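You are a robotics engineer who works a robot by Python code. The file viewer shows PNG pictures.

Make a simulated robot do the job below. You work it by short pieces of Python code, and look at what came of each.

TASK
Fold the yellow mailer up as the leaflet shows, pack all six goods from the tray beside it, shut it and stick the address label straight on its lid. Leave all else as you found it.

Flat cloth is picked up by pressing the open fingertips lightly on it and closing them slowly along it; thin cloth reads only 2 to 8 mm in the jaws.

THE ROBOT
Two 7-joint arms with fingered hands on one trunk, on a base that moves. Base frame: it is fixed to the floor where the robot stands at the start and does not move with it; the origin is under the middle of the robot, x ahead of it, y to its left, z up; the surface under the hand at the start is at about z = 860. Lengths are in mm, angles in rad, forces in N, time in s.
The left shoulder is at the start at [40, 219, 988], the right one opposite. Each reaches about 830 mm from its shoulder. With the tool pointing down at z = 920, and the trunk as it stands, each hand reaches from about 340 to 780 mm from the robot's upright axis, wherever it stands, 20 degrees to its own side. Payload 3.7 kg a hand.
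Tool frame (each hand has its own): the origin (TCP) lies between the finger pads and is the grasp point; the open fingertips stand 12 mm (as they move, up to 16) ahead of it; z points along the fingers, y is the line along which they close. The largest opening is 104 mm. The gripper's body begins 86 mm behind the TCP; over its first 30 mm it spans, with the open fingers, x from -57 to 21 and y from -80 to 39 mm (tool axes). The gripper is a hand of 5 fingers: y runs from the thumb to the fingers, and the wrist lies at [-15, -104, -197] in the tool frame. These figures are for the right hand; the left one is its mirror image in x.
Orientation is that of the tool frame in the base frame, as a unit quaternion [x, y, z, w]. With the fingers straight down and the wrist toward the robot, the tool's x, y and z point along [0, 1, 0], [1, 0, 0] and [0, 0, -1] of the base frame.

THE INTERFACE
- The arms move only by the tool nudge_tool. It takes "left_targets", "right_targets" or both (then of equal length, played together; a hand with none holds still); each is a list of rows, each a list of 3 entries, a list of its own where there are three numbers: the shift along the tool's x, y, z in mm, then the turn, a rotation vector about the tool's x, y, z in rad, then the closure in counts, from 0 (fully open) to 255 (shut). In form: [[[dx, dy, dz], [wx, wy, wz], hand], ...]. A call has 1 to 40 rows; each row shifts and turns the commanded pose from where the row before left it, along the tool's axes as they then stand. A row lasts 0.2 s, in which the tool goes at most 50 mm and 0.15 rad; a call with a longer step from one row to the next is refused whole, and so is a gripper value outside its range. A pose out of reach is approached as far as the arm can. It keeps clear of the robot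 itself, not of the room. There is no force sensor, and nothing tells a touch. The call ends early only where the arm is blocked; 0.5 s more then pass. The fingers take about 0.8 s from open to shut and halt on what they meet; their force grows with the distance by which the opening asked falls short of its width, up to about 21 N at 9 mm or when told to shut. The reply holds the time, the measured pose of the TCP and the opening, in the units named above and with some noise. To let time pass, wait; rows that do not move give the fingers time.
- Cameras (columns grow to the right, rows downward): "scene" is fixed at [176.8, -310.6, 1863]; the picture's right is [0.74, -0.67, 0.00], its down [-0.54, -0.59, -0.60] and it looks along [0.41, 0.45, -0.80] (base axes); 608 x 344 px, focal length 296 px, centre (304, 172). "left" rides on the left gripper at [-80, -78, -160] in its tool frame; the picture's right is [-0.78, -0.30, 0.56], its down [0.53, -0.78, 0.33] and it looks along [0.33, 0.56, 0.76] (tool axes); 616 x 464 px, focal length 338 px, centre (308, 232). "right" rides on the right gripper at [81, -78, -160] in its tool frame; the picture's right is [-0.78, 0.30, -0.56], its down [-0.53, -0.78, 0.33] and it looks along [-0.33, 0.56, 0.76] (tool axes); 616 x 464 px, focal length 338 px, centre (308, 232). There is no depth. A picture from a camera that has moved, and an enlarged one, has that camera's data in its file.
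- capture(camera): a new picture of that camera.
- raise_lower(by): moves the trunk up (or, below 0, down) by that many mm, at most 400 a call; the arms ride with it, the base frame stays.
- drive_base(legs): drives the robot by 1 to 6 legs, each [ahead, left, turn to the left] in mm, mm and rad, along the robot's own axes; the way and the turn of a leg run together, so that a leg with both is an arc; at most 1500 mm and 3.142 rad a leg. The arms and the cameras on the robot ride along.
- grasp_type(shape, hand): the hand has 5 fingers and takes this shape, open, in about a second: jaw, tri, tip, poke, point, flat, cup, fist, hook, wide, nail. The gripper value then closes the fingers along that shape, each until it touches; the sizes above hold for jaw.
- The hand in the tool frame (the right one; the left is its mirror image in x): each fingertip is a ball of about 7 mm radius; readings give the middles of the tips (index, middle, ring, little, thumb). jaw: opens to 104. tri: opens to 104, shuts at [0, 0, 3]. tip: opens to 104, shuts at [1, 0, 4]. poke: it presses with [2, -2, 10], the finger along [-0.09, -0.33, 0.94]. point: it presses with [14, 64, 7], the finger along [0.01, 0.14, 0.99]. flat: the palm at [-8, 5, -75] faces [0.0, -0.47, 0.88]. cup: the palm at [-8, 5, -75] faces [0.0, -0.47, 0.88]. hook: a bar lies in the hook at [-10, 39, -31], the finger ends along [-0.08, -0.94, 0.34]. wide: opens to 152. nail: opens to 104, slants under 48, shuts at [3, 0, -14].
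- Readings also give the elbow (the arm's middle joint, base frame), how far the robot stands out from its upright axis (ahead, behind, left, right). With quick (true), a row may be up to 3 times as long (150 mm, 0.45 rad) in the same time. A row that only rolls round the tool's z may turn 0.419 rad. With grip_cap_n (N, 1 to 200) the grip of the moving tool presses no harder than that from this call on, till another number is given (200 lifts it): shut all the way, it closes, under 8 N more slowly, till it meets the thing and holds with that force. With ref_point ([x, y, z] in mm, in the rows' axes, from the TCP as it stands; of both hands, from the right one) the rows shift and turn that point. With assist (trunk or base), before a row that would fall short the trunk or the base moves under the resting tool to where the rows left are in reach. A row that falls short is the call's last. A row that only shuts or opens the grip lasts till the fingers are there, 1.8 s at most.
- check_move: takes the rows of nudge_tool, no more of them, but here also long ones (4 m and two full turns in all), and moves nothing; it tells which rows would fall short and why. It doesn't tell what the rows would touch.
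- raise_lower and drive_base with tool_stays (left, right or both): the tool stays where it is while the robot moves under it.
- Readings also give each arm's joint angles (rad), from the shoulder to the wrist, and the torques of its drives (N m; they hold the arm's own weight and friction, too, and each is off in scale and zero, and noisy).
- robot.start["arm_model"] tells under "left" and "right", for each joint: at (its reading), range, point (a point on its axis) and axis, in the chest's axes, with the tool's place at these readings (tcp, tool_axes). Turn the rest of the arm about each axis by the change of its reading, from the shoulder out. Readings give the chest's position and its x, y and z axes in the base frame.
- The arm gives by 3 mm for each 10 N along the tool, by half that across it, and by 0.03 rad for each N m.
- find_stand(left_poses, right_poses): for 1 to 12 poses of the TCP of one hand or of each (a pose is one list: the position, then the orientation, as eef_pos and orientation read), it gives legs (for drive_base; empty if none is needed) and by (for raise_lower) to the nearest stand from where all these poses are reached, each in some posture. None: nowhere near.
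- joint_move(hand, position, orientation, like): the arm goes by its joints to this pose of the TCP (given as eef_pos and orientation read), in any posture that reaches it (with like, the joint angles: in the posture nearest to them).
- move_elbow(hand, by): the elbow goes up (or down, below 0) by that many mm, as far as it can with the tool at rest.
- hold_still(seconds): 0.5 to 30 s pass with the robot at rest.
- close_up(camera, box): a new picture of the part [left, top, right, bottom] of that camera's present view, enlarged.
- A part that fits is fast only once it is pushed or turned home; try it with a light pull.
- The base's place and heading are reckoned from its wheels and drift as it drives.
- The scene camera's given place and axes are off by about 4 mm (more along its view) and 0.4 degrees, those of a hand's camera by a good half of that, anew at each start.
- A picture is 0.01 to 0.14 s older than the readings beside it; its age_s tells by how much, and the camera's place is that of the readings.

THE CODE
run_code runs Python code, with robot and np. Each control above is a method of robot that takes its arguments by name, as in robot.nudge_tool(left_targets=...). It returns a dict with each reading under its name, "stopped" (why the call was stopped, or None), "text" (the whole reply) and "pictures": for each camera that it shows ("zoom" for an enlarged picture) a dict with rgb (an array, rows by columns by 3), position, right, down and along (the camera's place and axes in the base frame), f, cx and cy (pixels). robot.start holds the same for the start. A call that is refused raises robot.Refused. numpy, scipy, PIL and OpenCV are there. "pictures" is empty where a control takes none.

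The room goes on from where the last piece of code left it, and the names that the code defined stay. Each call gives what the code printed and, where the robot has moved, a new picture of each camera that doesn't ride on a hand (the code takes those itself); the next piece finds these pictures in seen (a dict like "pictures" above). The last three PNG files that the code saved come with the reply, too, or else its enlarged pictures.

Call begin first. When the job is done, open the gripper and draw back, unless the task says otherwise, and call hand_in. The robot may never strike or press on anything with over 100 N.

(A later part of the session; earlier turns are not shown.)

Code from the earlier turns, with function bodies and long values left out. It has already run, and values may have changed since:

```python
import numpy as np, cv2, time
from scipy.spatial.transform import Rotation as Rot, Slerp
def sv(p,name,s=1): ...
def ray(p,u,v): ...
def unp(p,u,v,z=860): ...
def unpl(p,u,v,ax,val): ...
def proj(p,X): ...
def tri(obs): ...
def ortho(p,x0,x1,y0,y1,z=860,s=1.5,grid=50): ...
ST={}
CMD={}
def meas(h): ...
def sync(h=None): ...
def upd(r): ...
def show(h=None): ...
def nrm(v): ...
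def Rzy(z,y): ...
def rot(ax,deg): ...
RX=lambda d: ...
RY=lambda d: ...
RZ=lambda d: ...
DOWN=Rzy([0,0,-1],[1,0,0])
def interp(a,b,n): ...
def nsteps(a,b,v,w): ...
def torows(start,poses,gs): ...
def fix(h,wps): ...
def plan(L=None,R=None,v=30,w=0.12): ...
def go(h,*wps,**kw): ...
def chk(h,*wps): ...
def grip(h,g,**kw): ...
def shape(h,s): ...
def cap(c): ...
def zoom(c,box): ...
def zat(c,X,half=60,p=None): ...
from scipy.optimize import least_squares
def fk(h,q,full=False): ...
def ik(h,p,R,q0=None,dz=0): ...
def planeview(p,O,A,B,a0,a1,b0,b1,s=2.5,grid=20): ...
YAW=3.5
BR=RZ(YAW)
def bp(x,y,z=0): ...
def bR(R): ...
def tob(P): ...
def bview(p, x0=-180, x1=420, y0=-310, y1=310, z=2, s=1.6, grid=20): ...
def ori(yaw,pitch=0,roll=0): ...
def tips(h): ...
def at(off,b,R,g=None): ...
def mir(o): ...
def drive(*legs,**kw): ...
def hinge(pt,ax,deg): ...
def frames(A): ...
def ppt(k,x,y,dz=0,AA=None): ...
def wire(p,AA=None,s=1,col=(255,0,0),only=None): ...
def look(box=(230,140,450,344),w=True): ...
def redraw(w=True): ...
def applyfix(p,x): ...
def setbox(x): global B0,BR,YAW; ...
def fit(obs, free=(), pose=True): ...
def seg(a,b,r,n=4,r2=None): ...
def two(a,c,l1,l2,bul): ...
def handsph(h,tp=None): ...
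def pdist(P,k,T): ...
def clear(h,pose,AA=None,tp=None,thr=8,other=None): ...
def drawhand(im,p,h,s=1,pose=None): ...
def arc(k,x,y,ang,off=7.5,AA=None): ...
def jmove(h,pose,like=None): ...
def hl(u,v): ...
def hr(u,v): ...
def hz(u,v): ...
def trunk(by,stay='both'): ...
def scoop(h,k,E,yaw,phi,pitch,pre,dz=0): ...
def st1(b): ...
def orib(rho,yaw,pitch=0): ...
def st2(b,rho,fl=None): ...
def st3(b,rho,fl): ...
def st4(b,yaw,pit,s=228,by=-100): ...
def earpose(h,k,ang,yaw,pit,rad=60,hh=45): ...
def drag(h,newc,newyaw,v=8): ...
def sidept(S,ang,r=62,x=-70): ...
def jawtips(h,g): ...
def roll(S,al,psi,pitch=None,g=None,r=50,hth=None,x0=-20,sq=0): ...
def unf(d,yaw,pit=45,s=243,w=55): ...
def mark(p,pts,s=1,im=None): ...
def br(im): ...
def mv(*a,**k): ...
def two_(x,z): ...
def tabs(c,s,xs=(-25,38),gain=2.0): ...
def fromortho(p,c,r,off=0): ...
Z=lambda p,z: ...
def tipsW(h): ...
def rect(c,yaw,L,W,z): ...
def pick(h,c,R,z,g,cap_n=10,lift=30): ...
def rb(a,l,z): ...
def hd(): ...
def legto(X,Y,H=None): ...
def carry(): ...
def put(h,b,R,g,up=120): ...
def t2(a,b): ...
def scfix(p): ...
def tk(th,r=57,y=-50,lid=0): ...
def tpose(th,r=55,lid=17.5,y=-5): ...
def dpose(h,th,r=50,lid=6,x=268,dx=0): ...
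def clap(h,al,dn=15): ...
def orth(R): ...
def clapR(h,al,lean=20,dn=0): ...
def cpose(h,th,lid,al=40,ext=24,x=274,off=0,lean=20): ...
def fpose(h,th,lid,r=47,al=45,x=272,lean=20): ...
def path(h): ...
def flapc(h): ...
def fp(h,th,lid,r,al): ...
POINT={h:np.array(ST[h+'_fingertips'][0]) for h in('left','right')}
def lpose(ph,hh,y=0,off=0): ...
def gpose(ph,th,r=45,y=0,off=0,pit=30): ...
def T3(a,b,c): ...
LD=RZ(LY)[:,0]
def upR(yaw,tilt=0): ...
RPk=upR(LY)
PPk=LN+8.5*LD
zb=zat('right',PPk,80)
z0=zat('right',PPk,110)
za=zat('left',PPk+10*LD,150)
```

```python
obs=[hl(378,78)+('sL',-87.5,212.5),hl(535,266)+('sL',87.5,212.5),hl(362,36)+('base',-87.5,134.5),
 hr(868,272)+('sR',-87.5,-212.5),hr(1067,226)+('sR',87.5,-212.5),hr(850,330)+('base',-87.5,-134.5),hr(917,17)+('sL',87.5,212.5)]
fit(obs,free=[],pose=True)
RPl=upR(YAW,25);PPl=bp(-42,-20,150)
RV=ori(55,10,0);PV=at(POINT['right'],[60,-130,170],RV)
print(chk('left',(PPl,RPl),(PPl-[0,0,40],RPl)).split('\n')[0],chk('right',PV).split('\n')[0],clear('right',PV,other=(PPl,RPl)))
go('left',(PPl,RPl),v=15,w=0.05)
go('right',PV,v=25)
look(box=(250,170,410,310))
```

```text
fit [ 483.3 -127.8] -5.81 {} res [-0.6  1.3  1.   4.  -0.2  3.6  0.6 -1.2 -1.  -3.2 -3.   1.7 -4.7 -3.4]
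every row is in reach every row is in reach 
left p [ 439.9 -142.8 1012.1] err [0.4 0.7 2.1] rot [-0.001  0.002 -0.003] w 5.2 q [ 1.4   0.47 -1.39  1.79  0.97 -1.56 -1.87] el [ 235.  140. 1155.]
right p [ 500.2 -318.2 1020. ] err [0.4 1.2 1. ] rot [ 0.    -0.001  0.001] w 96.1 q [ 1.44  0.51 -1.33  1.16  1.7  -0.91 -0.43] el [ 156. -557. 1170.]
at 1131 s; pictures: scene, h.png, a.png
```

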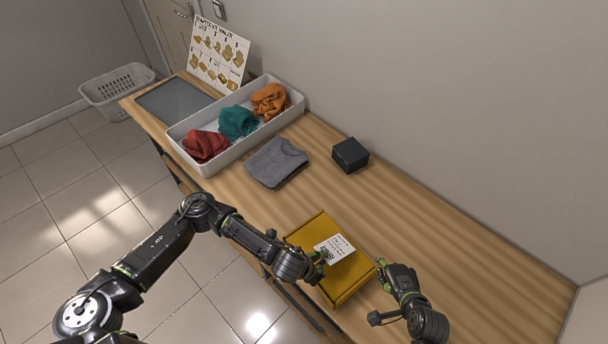

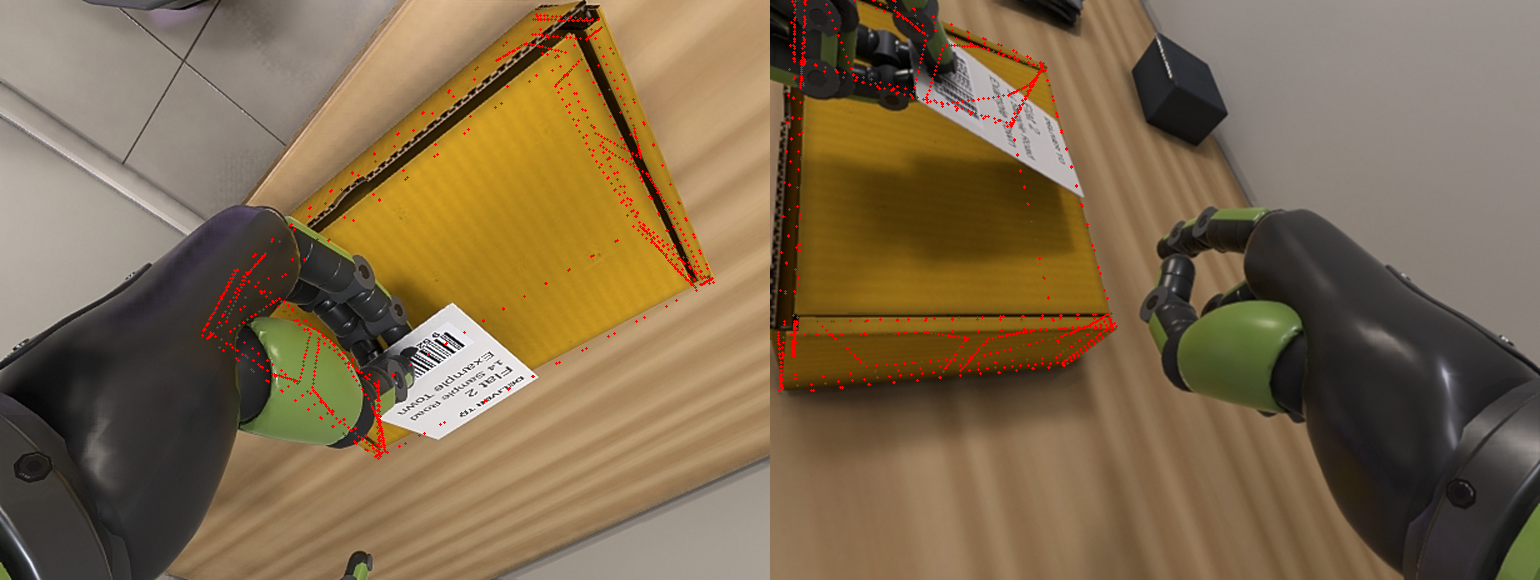

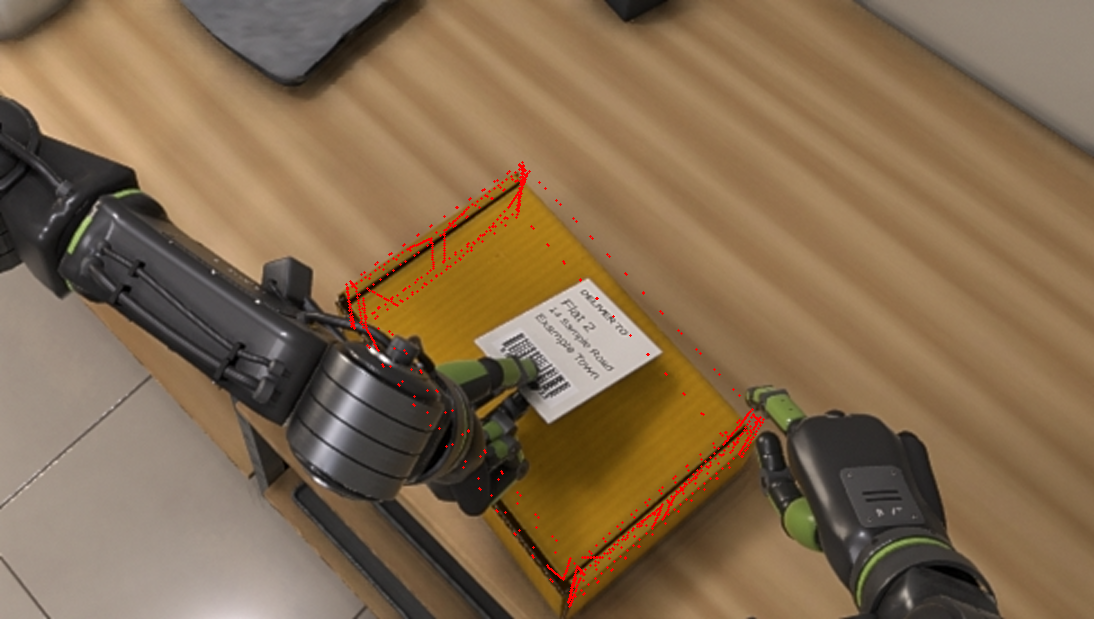

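```python
ZL=zoom('left',[200,0,616,380]);ZR=zoom('right',[0,0,330,330]);ZS=scfix(zoom('scene',[270,200,400,315]))
print(ZL['rgb'].shape,ZR['rgb'].shape,ZS['rgb'].shape)
sv(ZL,'l.png',2);sv(ZR,'r.png',2);sv(ZS,'s.png',2)
```

```text
(464, 616, 3) (464, 616, 3) (344, 608, 3)
at 1131 s; pictures: l.png, r.png, s.png
```

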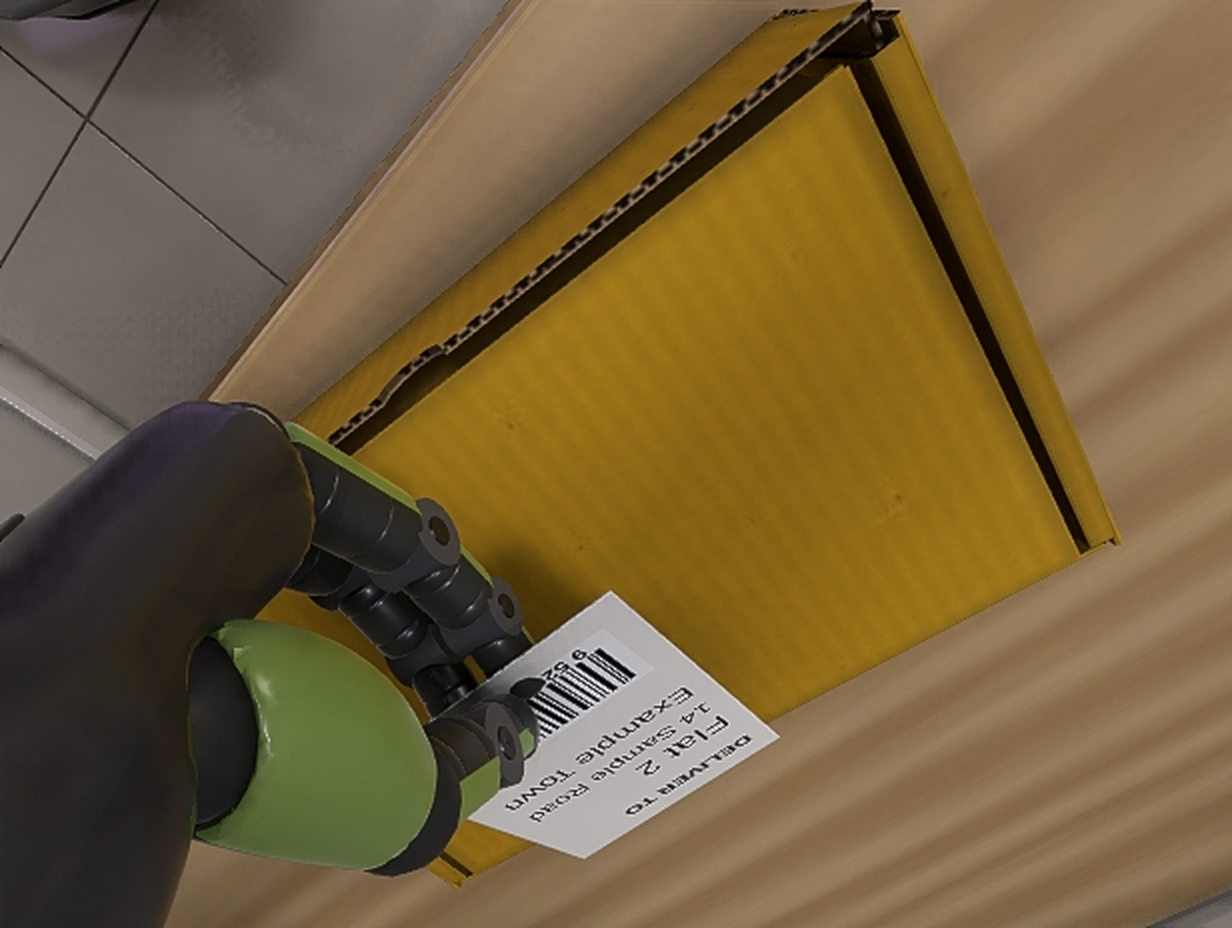

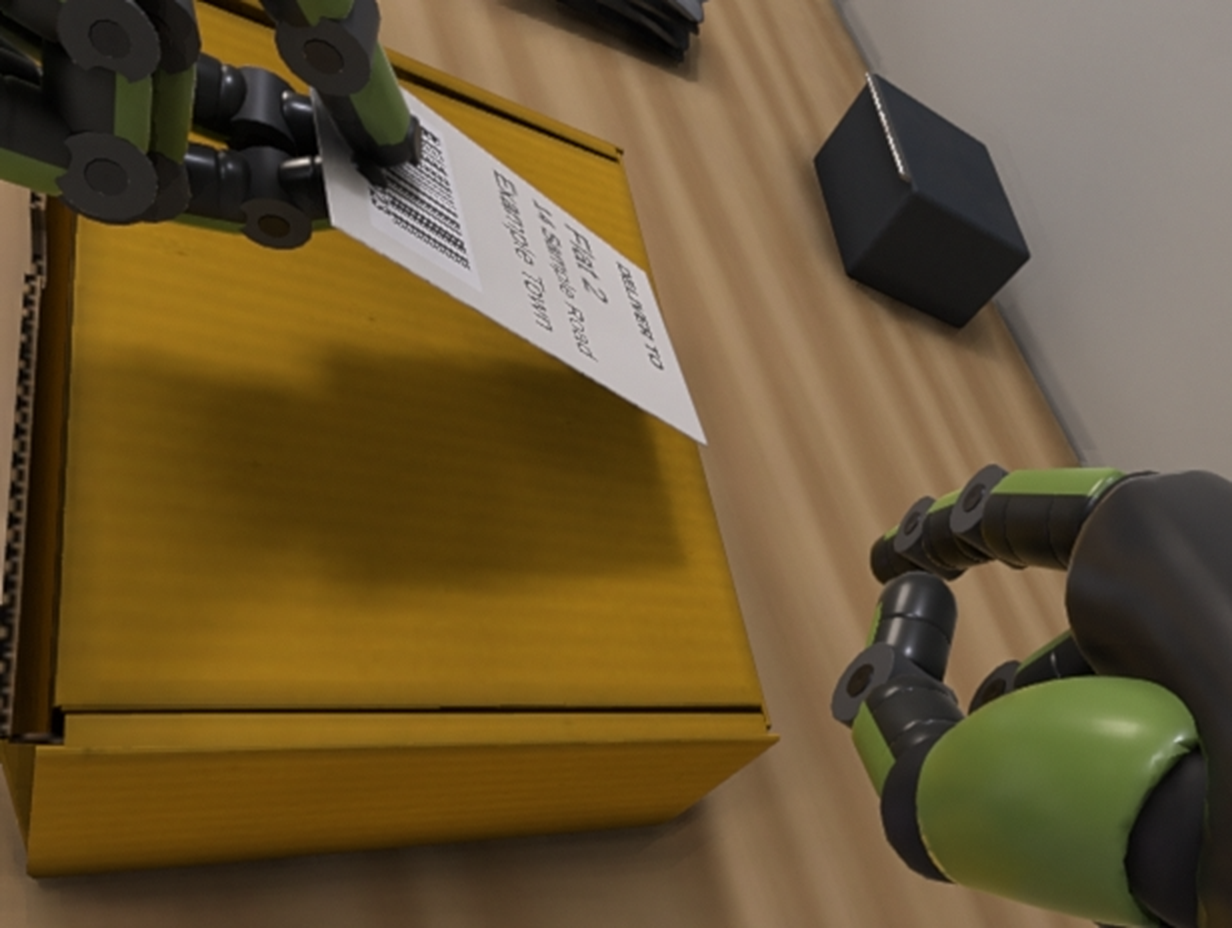

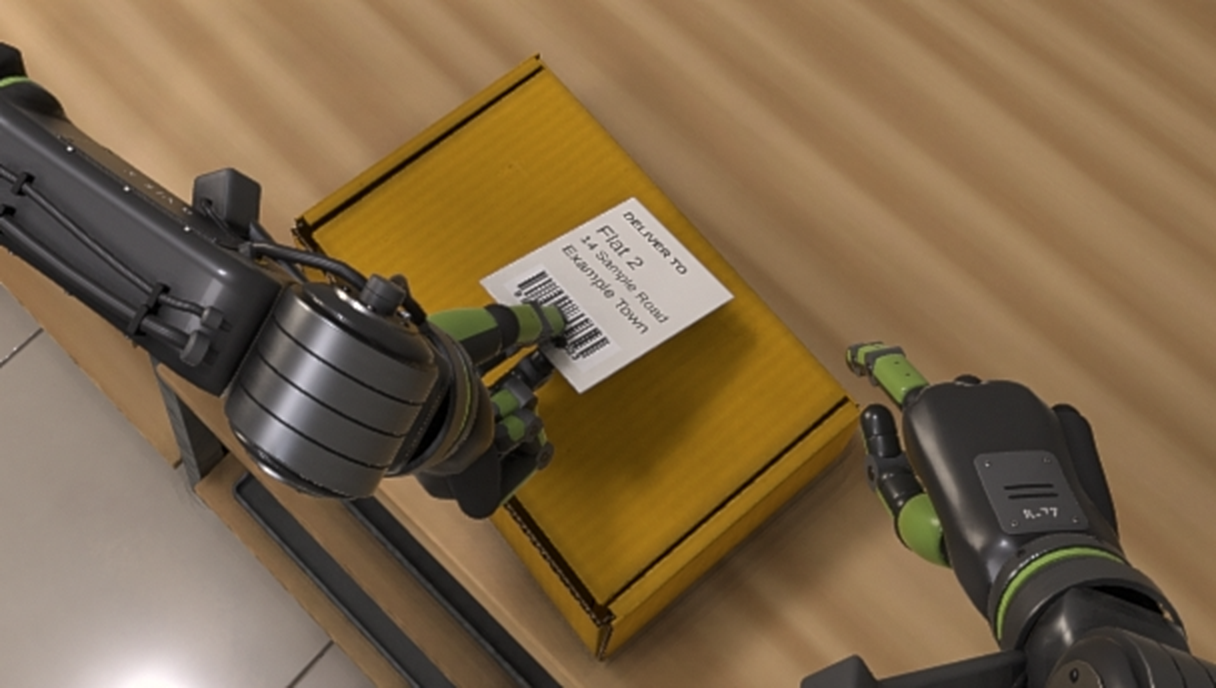

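```python
def camadj(p,d):
    q=dict(p);Rr=Rot.from_rotvec(d[3:]).as_matrix();q['position']=np.array(p['position'])+d[:3]
    for k in('right','down','along'): q[k]=Rr@np.array(p[k])
    return q
LAB={'NL':(-57.15,38.1,0),'NR':(-57.15,-38.1,0),'FR':(57.15,-38.1,0),'FL':(57.15,38.1,0)}
def boxpts(g):
    tx,ty,tz,lf,lb,ly,lzf,lzb=g
    return {'TBL':(tx,ty,tz),'TBR':(tx,-ty,tz),'TFL':(-tx,ty,tz),'TFR':(-tx,-ty,tz),'LFL':(lf,ly,lzf),'LFR':(lf,-ly,lzf),'LBL':(lb,ly,lzb),'LBR':(lb,-ly,lzb),'BFR':(-tx,-ty,1),'BBR':(tx,-ty,1),'BFL':(-tx,ty,1),'BBL':(tx,ty,1)}
G0=np.array([87.5,135,81,-83,87,123.5,75,81.])
def bundle(views,x0=(0,-20,130,0,0.35,0),sig=None):
    n=len(views)
    def f(x):
        g=x[6:14];B=boxpts(g);Rl=Rot.from_rotvec(x[3:6]).as_matrix();r=[(g-G0)/[1,1,2,3,2,1,3,2]]
        for i,(p,sc,s,o) in enumerate(views):
            d=x[14+6*i:20+6*i];q=camadj(p,d);r.append(d/np.array([s,s,s,.008,.008,.008]))
            for k,uv in o.items():
                X=bp(*(x[:3]+Rl@LAB[k])) if k in LAB else bp(*B[k])
                r.append((proj(q,X)-np.array(uv)/sc)/(0.7 if k in LAB else 1.2))
        return np.concatenate(r)
    s=least_squares(f,np.r_[x0,G0,np.zeros(6*n)]);x=s.x;C=np.linalg.inv(s.jac.T@s.jac)
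    Rl=Rot.from_rotvec(x[3:6]).as_matrix()
    print('centre',x[:3].round(1),'+-',np.sqrt(np.diag(C))[:3].round(1),'yaw,pitch,roll',Rot.from_matrix(Rl).as_euler('ZYX',degrees=True).round(2),'rms',np.sqrt((s.fun**2).mean()).round(2))
    print('box',x[6:14].round(1),'cams',x[14:].reshape(-1,6)[:,:3].round(1).tolist())
    print({k:(x[:3]+Rl@v).round(1).tolist() for k,v in LAB.items()})
    return x[:3],Rl
views=[(ZL,2,3,dict(TBL=(1120,544),TBR=(459,887),TFL=(900,11),LFL=(847,66),LBL=(1081,553),NL=(611,591),FL=(779,736),FR=(584,858))),
(ZR,2,3,dict(TBL=(623,150),TBR=(779,739),TFR=(36,747),LFR=(56,706),LBL=(617,161),LBR=(765,706),BFR=(29,877),FL=(645,272),FR=(707,444),NR=(331,223))),
(ZS,2,10,dict(TBL=(539,55),TBR=(860,406),TFL=(296,219),TFR=(610,625),LFL=(312,233),LFR=(603,604),LBL=(543,68),LBR=(843,396),BFR=(601,661),NL=(481,281),FL=(633,197),FR=(734,296),NR=(580,393)))]
cL,RLb=bundle(views)
pm,Rm=meas('left');print('label in tool',Rm.T@(bp(*cL)-pm))
```

```text
centre [  5.  -17.4 133.7] +- [0.5 0.5 1.1] yaw,pitch,roll [-0.82 19.   -5.31] rms 0.65
box [ 88.  134.5  80.  -85.1  84.3 123.6  75.8  80.3] cams [[2.8, -1.4, -0.2], [-0.7, -4.1, 1.5], [4.5, 2.3, 2.1]]
{'NL': [-49.6, 21.3, 149.0], 'NR': [-48.4, -54.6, 155.7], 'FR': [59.6, -56.2, 118.5], 'FL': [58.4, 19.7, 111.8]}
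label in tool [-0.559 -3.373 50.755]
at 1131 s; pictures: none, as the robot has not moved
```

```python
LT=(Rm.T@(bp(*cL)-pm),Rm.T@BR@RLb)   # label pose in the tool frame
def toolfor(far,pitch,roll=0,yaw=0):
    Rl=BR@RZ(yaw)@RY(pitch)@RX(roll);c=bp(*far)-Rl@[57.15,0,0]
    R=Rl@LT[1].T;return (c-R@LT[0],R)
for pit in(14,16,18,20):
    ps=toolfor((57,-20,80),pit);tp=np.array(ST['left_fingertips']);tp2=tp.copy();tp2[:2,1]+=7
    print(pit,tob(ps[0]).round(1),clear('left',ps,thr=15,other=(bp(0,0,900),DOWN)),'| open:',clear('left',ps,tp=tp2,thr=15,other=(bp(0,0,900),DOWN)))
ps=toolfor((57,-20,87),18)
print(chk('left',ps).split('\n')[0])
go('left',ps,v=8,w=0.04)
RV=ori(55,5,0);PV=at(POINT['right'],[70,-95,135],RV);print(clear('right',PV,other=ps))
go('right',PV,v=20)
ZL=zoom('left',[200,0,616,380]);ZR=zoom('right',[0,0,330,330]);ZS=scfix(zoom('scene',[270,200,400,315]))
sv(ZL,'l.png',2);sv(ZR,'r.png',2);sv(ZS,'s.png',2);pm,Rm=meas('left')
```

```text
14 [-47.3 -21.4 107.9] f:f1-2 lid:f15 tuck:f16 | open: f:f1-4 lid:f1-1 tuck:f1-1
16 [-46.3 -21.4 111.5] f:f13 lid:f110 tuck:f111 | open: f:f1-1 lid:f14 tuck:f14
18 [-45.1 -21.4 115.1] f:f18 lid:f114 | open: f:f14 lid:f18 tuck:f19
20 [-43.8 -21.4 118.6] f:f113 | open: f:f18 lid:f113 tuck:f114
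every row is in reach
left p [ 436.4 -141.6  983.2] err [0.1 2.9 1.1] rot [ 0.001 -0.003 -0.002] w 5.2 q [ 1.37  0.44 -1.46  1.8   0.88 -1.58 -1.86] el [ 235.  134. 1146.]

right p [ 513.1 -283.8  989.5] err [ 0.3  2.3 -0. ] rot [-0.004 -0.005  0.   ] w 96.1 q [ 1.47  0.36 -1.43  1.01  1.7  -0.92 -0.42] el [ 177. -518. 1171.]
at 1133 s; pictures: scene, l.png, r.png, s.png
```

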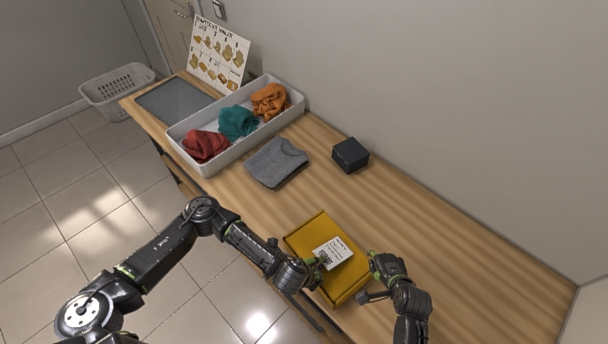

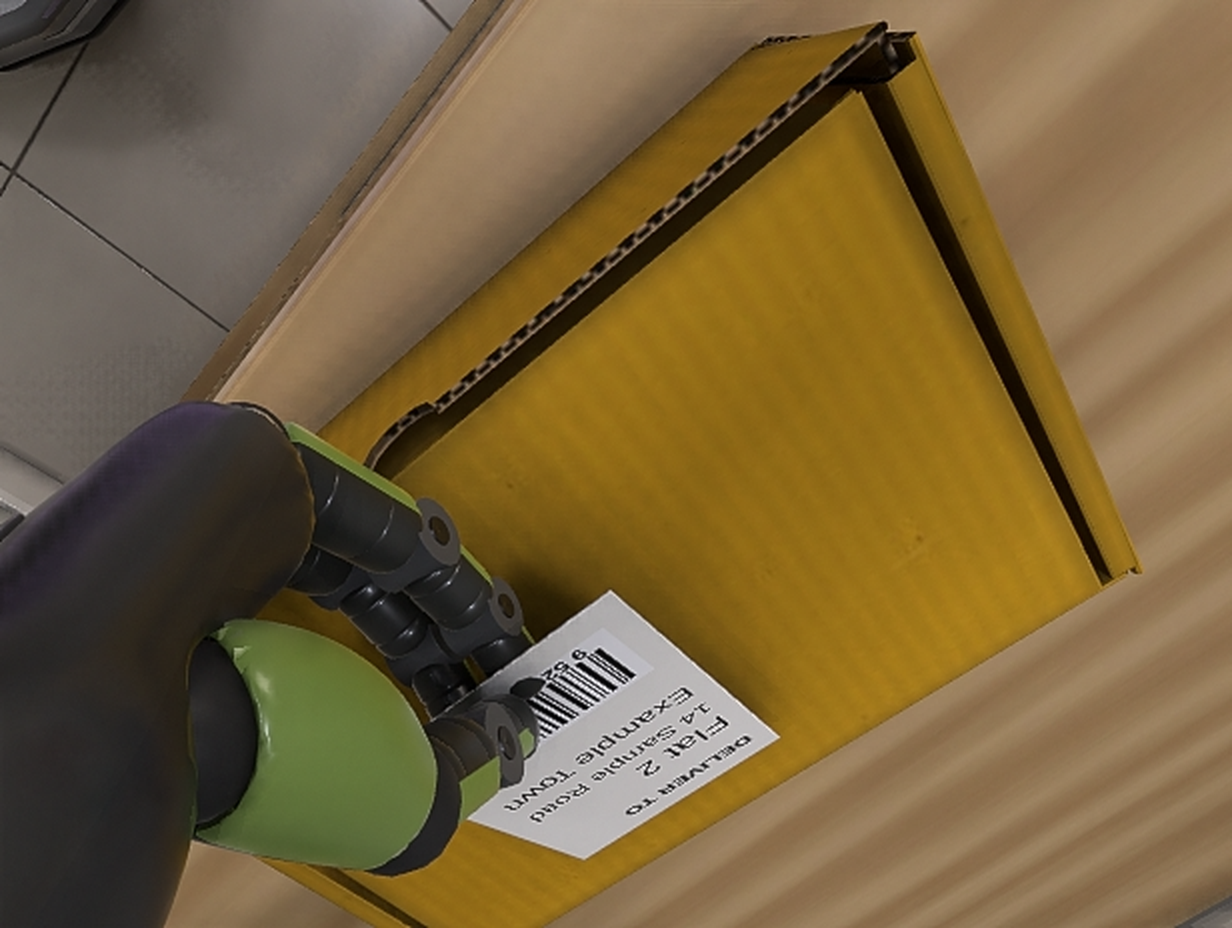

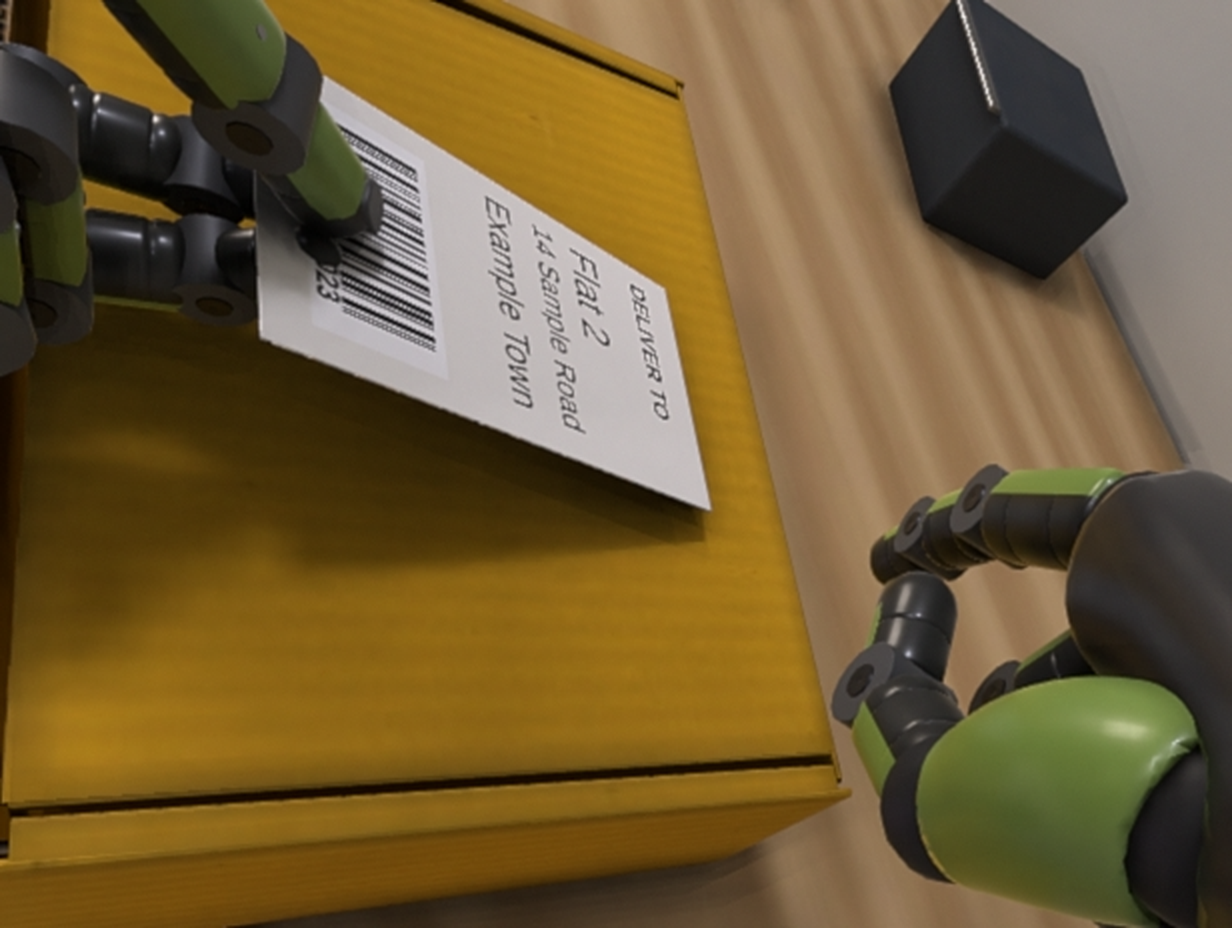

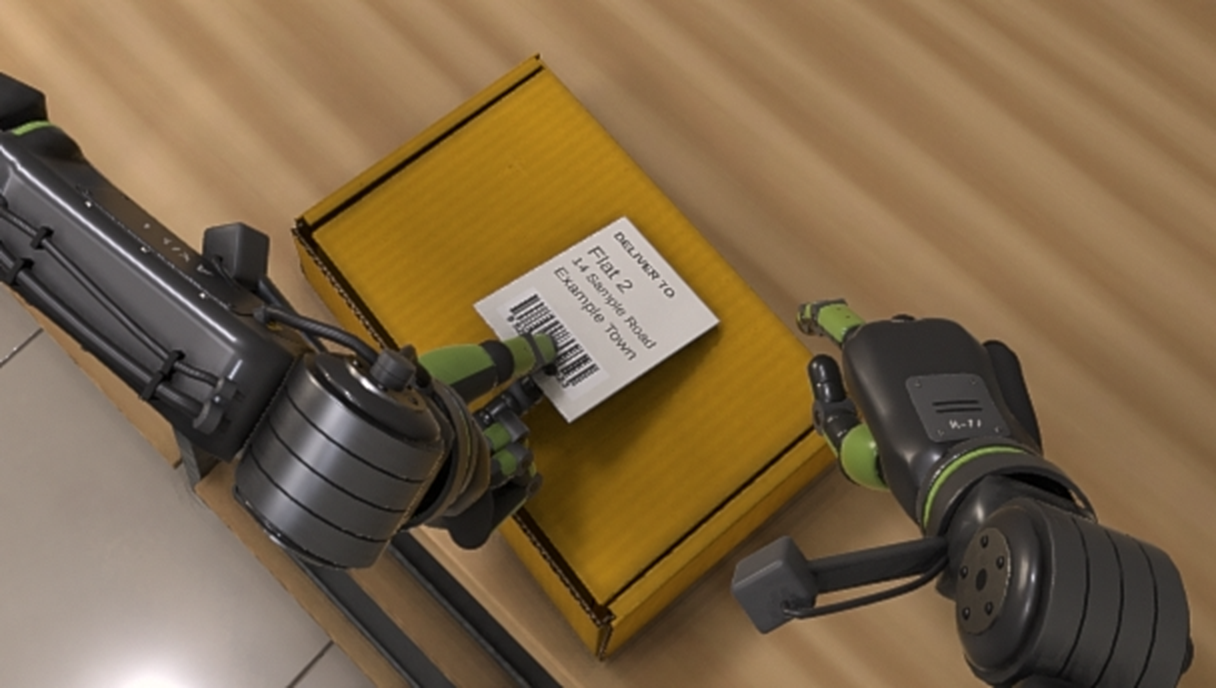

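```python
views=[(ZL,2,3,dict(TBL=(1141,573),TFL=(914,34),LFL=(857,90),LBL=(1103,587),NL=(610,590),FL=(779,737),FR=(583,859))),
(ZR,2,3,dict(TBL=(683,83),TBR=(850,793),LFR=(7,803),LBL=(678,97),LBR=(833,757),FL=(665,287),FR=(711,510),NR=(260,337))),
(ZS,2,10,dict(TBL=(539,55),TFL=(296,219),TFR=(610,625),LFL=(312,233),LFR=(603,604),LBL=(543,68),BFR=(601,661),NL=(474,304),FL=(625,216),FR=(720,322),NR=(571,422)))]
cL,RLb=bundle(views,x0=(0,-20,105,0,.3,0))
print('label in tool',Rm.T@(bp(*cL)-pm),'before',LT[0])
```

```text
centre [  1.6 -16.8 106.4] +- [0.6 0.5 1.3] yaw,pitch,roll [ 0.08 17.84  0.16] rms 0.59
box [ 88.1 134.4  80.1 -84.6  84.3 123.3  75.5  80.7] cams [[3.9, -2.5, 0.3], [-0.6, -2.8, 0.2], [5.2, 2.4, -1.1]]
{'NL': [-52.8, 21.2, 124.0], 'NR': [-52.7, -55.0, 123.8], 'FR': [56.1, -54.9, 88.8], 'FL': [56.0, 21.3, 89.0]}
label in tool [-0.608 -3.539 49.968] before [-0.559 -3.373 50.755]
at 1133 s; pictures: none, as the robot has not moved
```

```python
def mavg(h,n=4):
    P=[];Q=[]
    for i in range(n):
        upd(robot.hold_still(seconds=0.5));p,R=meas(h);P.append(p);Q.append(R)
    return np.mean(P,0),Rot.from_matrix(np.array(Q)).mean().as_matrix()
pm,Rm=mavg('left');LT=(Rm.T@(bp(*cL)-pm),Rm.T@BR@RLb)
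def labnow():
    p,R=mavg('left',3);c=tob(p+R@LT[0]);Rl=BR.T@R@LT[1];far=c+Rl@[57.15,0,0]
    print('far',far.round(1),'ypr',Rot.from_matrix(Rl).as_euler('ZYX',degrees=True).round(2));return far
p,R=CMD['left']
go('left',(p+BR@[0.8,-3.2,-4.5],R),v=3,quiet=True);far=labnow()
d=np.array([57,-20.1,far[2]])-far
if np.abs(d).max()>0.8:
    p,R=CMD['left'];go('left',(p+BR@d,R),v=3,quiet=True);far=labnow()
p,R=CMD['left'];go('left',(p+[0,0,79.3-far[2]],R),v=2,quiet=True);far=labnow()
ZL=zoom('left',[200,0,616,380]);ZR=zoom('right',[0,0,330,330])
sv(ZL,'l.png',2);sv(ZR,'r.png',2)
```

```text
far [ 56.4 -21.   84.6] ypr [ 0.08 17.84  0.16]
far [ 57.  -20.7  83.7] ypr [ 0.08 17.84  0.16]
far [ 57.5 -21.5  79.9] ypr [ 0.01 17.9   0.08]
at 1143 s; pictures: scene, l.png, r.png
```

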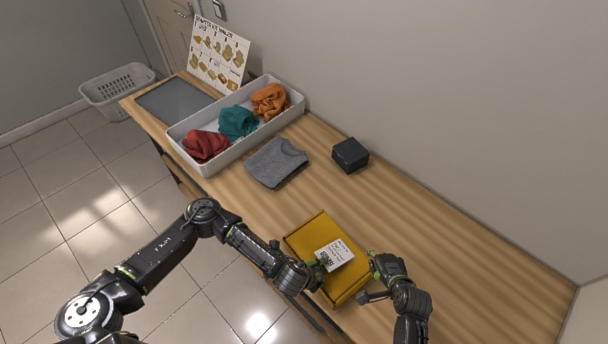

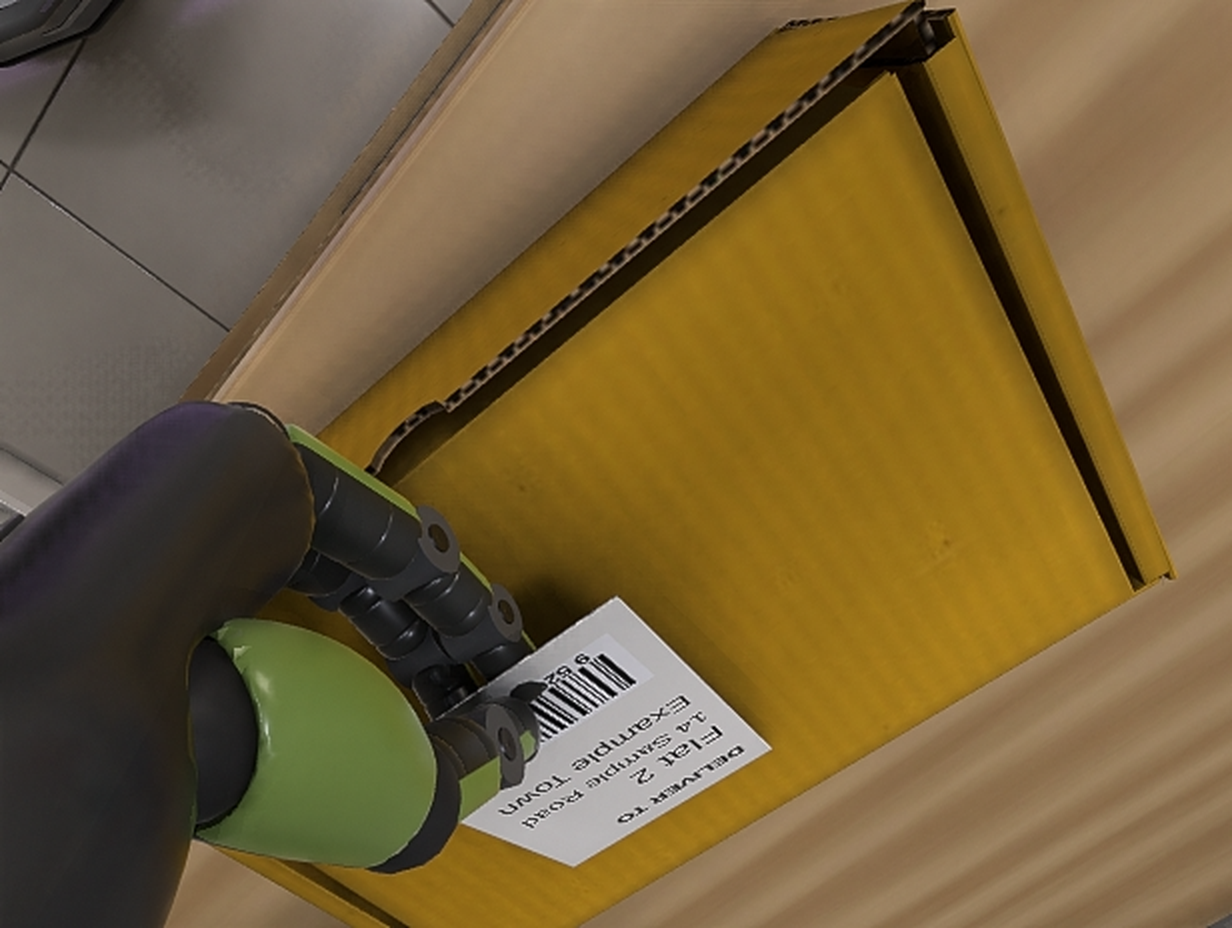

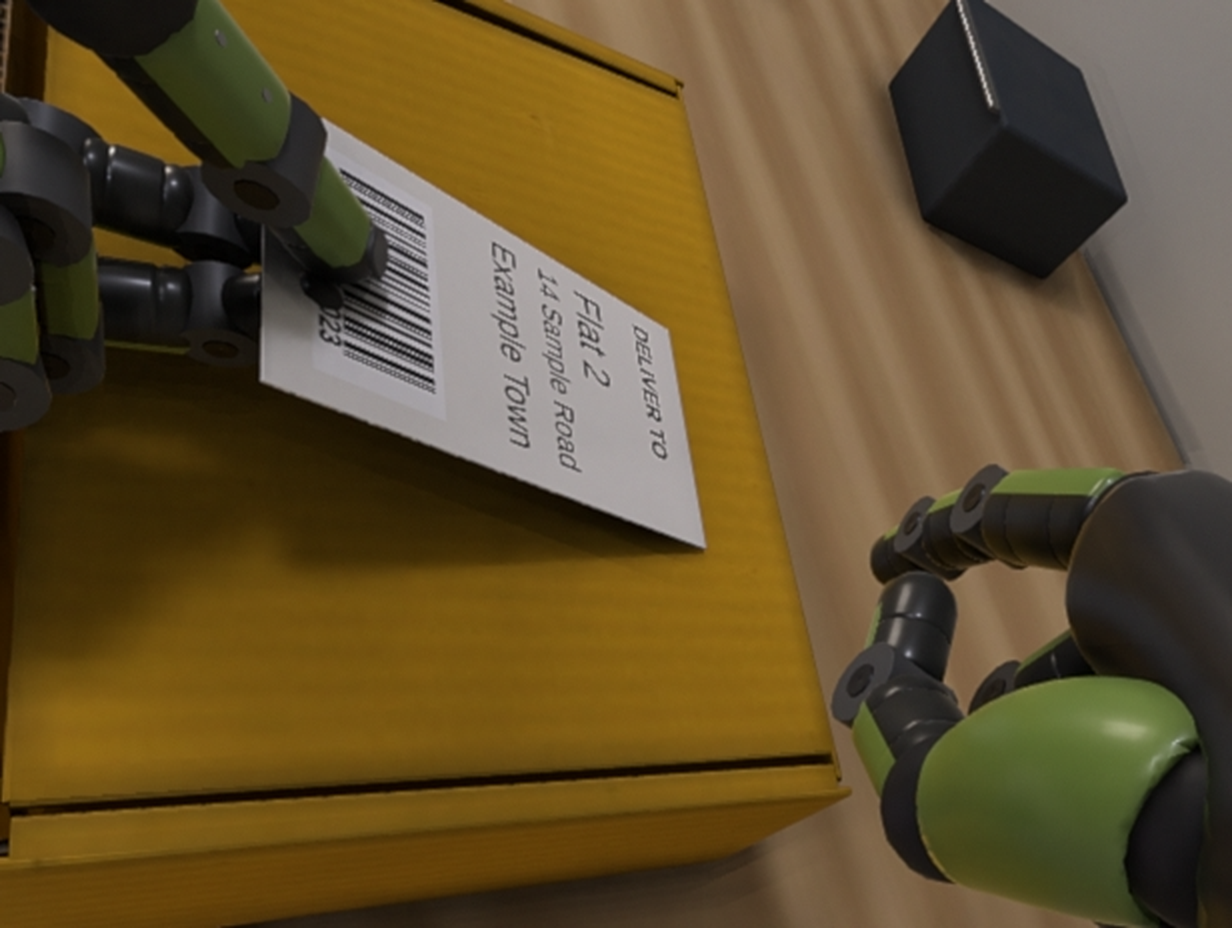

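```python
ZS=scfix(zoom('scene',[270,200,400,315]));sv(ZS,'s.png',2)
views=[(ZL,2,3,dict(TBL=(1176,577),TFL=(953,10),LFL=(890,71),LBL=(1135,593),NL=(616,597),FL=(771,748),FR=(574,866))),
(ZR,2,3,dict(TBL=(683,83),TBR=(850,793),LFR=(7,803),LBL=(678,97),LBR=(833,757),FL=(667,328),FR=(706,548),NR=(260,379)))]
cL,RLb=bundle(views,x0=(0,-20,100,0,.3,0));print(ST['left_fingertips'])
```

```text
centre [  3.7 -22.3  99. ] +- [0.7 0.7 1.4] yaw,pitch,roll [-2.14 17.83 -0.5 ] rms 0.6
box [ 88.2 134.7  80.5 -84.7  84.5 123.1  75.9  81.1] cams [[3.6, -1.7, -0.9], [-0.7, -2.6, 0.7]]
{'NL': [-49.3, 17.9, 116.2], 'NR': [-52.0, -58.3, 116.8], 'FR': [56.8, -62.4, 81.8], 'FL': [59.4, 13.8, 81.2]}
[[-7.7, 7.5, 2.9], [8.9, 6.3, 1.9], [24.8, -5.4, -64.6], [37.5, -6.2, -69.6], [-0.7, -3.7, 0.5]]
at 1143 s; pictures: s.png
```

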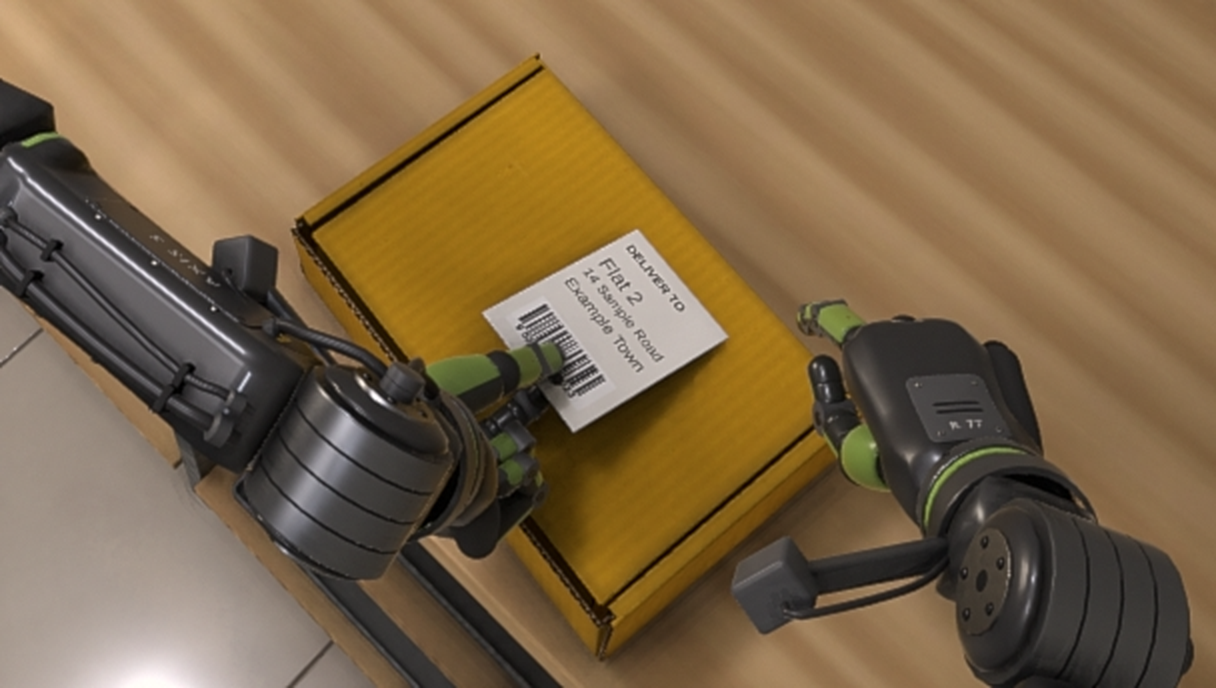

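```python
p,R=CMD['left'];go('left',(p+[0,0,5],R),v=2)
ZL=zoom('left',[200,0,616,380]);ZR=zoom('right',[0,0,330,330])
sv(ZL,'l.png',2);sv(ZR,'r.png',2);print(ST['left_fingertips'])
```

```text
left p [ 438.6 -146.2  979.3] err [1.2 0.8 1.1] rot [-0.002 -0.001  0.   ] w 3.3 q [ 1.37  0.43 -1.46  1.78  0.88 -1.57 -1.86] el [ 236.  131. 1143.]
[[-7.7, 5.9, 3.0], [8.5, 6.2, 1.5], [24.8, -5.4, -64.6], [37.5, -6.2, -69.6], [-0.7, -3.7, 0.5]]
at 1144 s; pictures: scene, l.png, r.png
```

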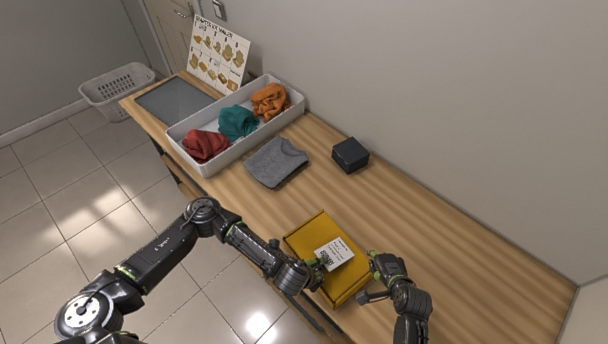

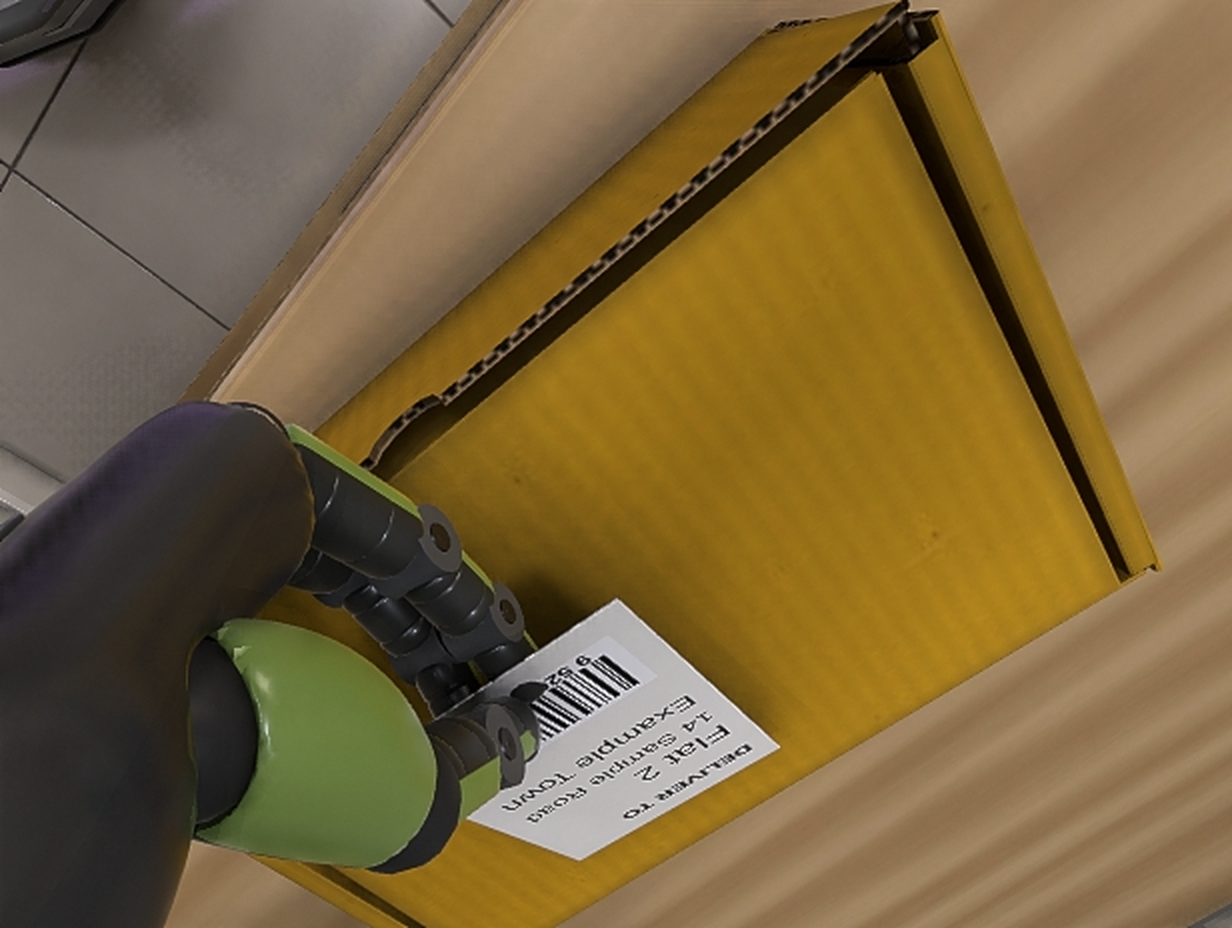

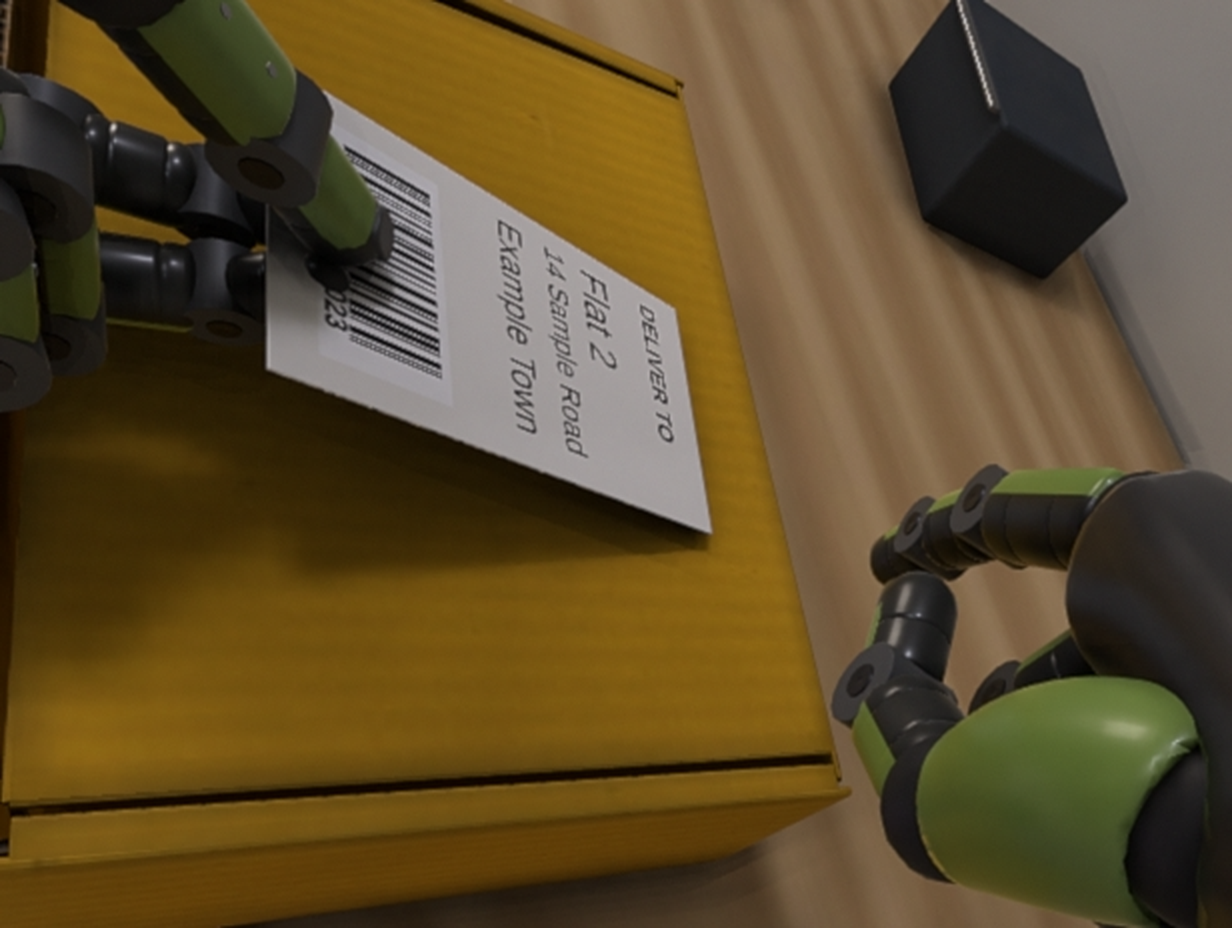

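```python
RB_=dict(TBL=(683,83),TBR=(850,793),LFR=(7,803),LBL=(678,97),LBR=(833,757))
views=[(ZL,2,3,dict(TBL=(1161,570),TFL=(938,12),LFL=(876,71),LBL=(1122,584),NL=(616,599),FL=(780,747),FR=(579,860))),
(ZR,2,3,dict(RB_,FL=(675,308),FR=(712,533),NR=(266,368)))]
cL,RLb=bundle(views,x0=(0,-20,100,0,.3,0))
pm,Rm=meas('left');LT=(Rm.T@(bp(*cL)-pm),Rm.T@BR@RLb)
eb=pm-CMD['left'][0]
ps=toolfor((57,-20,85),19.5);go('left',(ps[0]-eb*.7,ps[1]),v=3,w=0.02)
p,R=meas('left');print(tob(p+R@LT[0])+BR.T@R@LT[1]@[57.15,0,0])
ZL=zoom('left',[200,0,616,380]);ZR=zoom('right',[0,0,330,330])
sv(ZL,'l.png',2);sv(ZR,'r.png',2)
```

```text
centre [  4.1 -20.3 103. ] +- [0.7 0.7 1.4] yaw,pitch,roll [-0.88 17.51  1.83] rms 0.59
box [ 87.9 134.7  80.6 -84.6  84.2 123.2  75.8  81.2] cams [[3.3, -1.8, -0.7], [-0.6, -2.9, 0.4]]
{'NL': [-49.4, 18.6, 121.4], 'NR': [-51.3, -57.6, 119.1], 'FR': [57.7, -59.3, 84.7], 'FL': [59.6, 16.9, 87.0]}
left p [ 437.2 -147.4  981.9] err [-0.2 -0.4  0.6] rot [-0.007  0.    -0.003] w 3.3 q [ 1.37  0.43 -1.44  1.76  0.92 -1.57 -1.85] el [ 236.  128. 1141.]
[ 56.067 -21.573  84.88 ]
at 1145 s; pictures: scene, l.png, r.png
```

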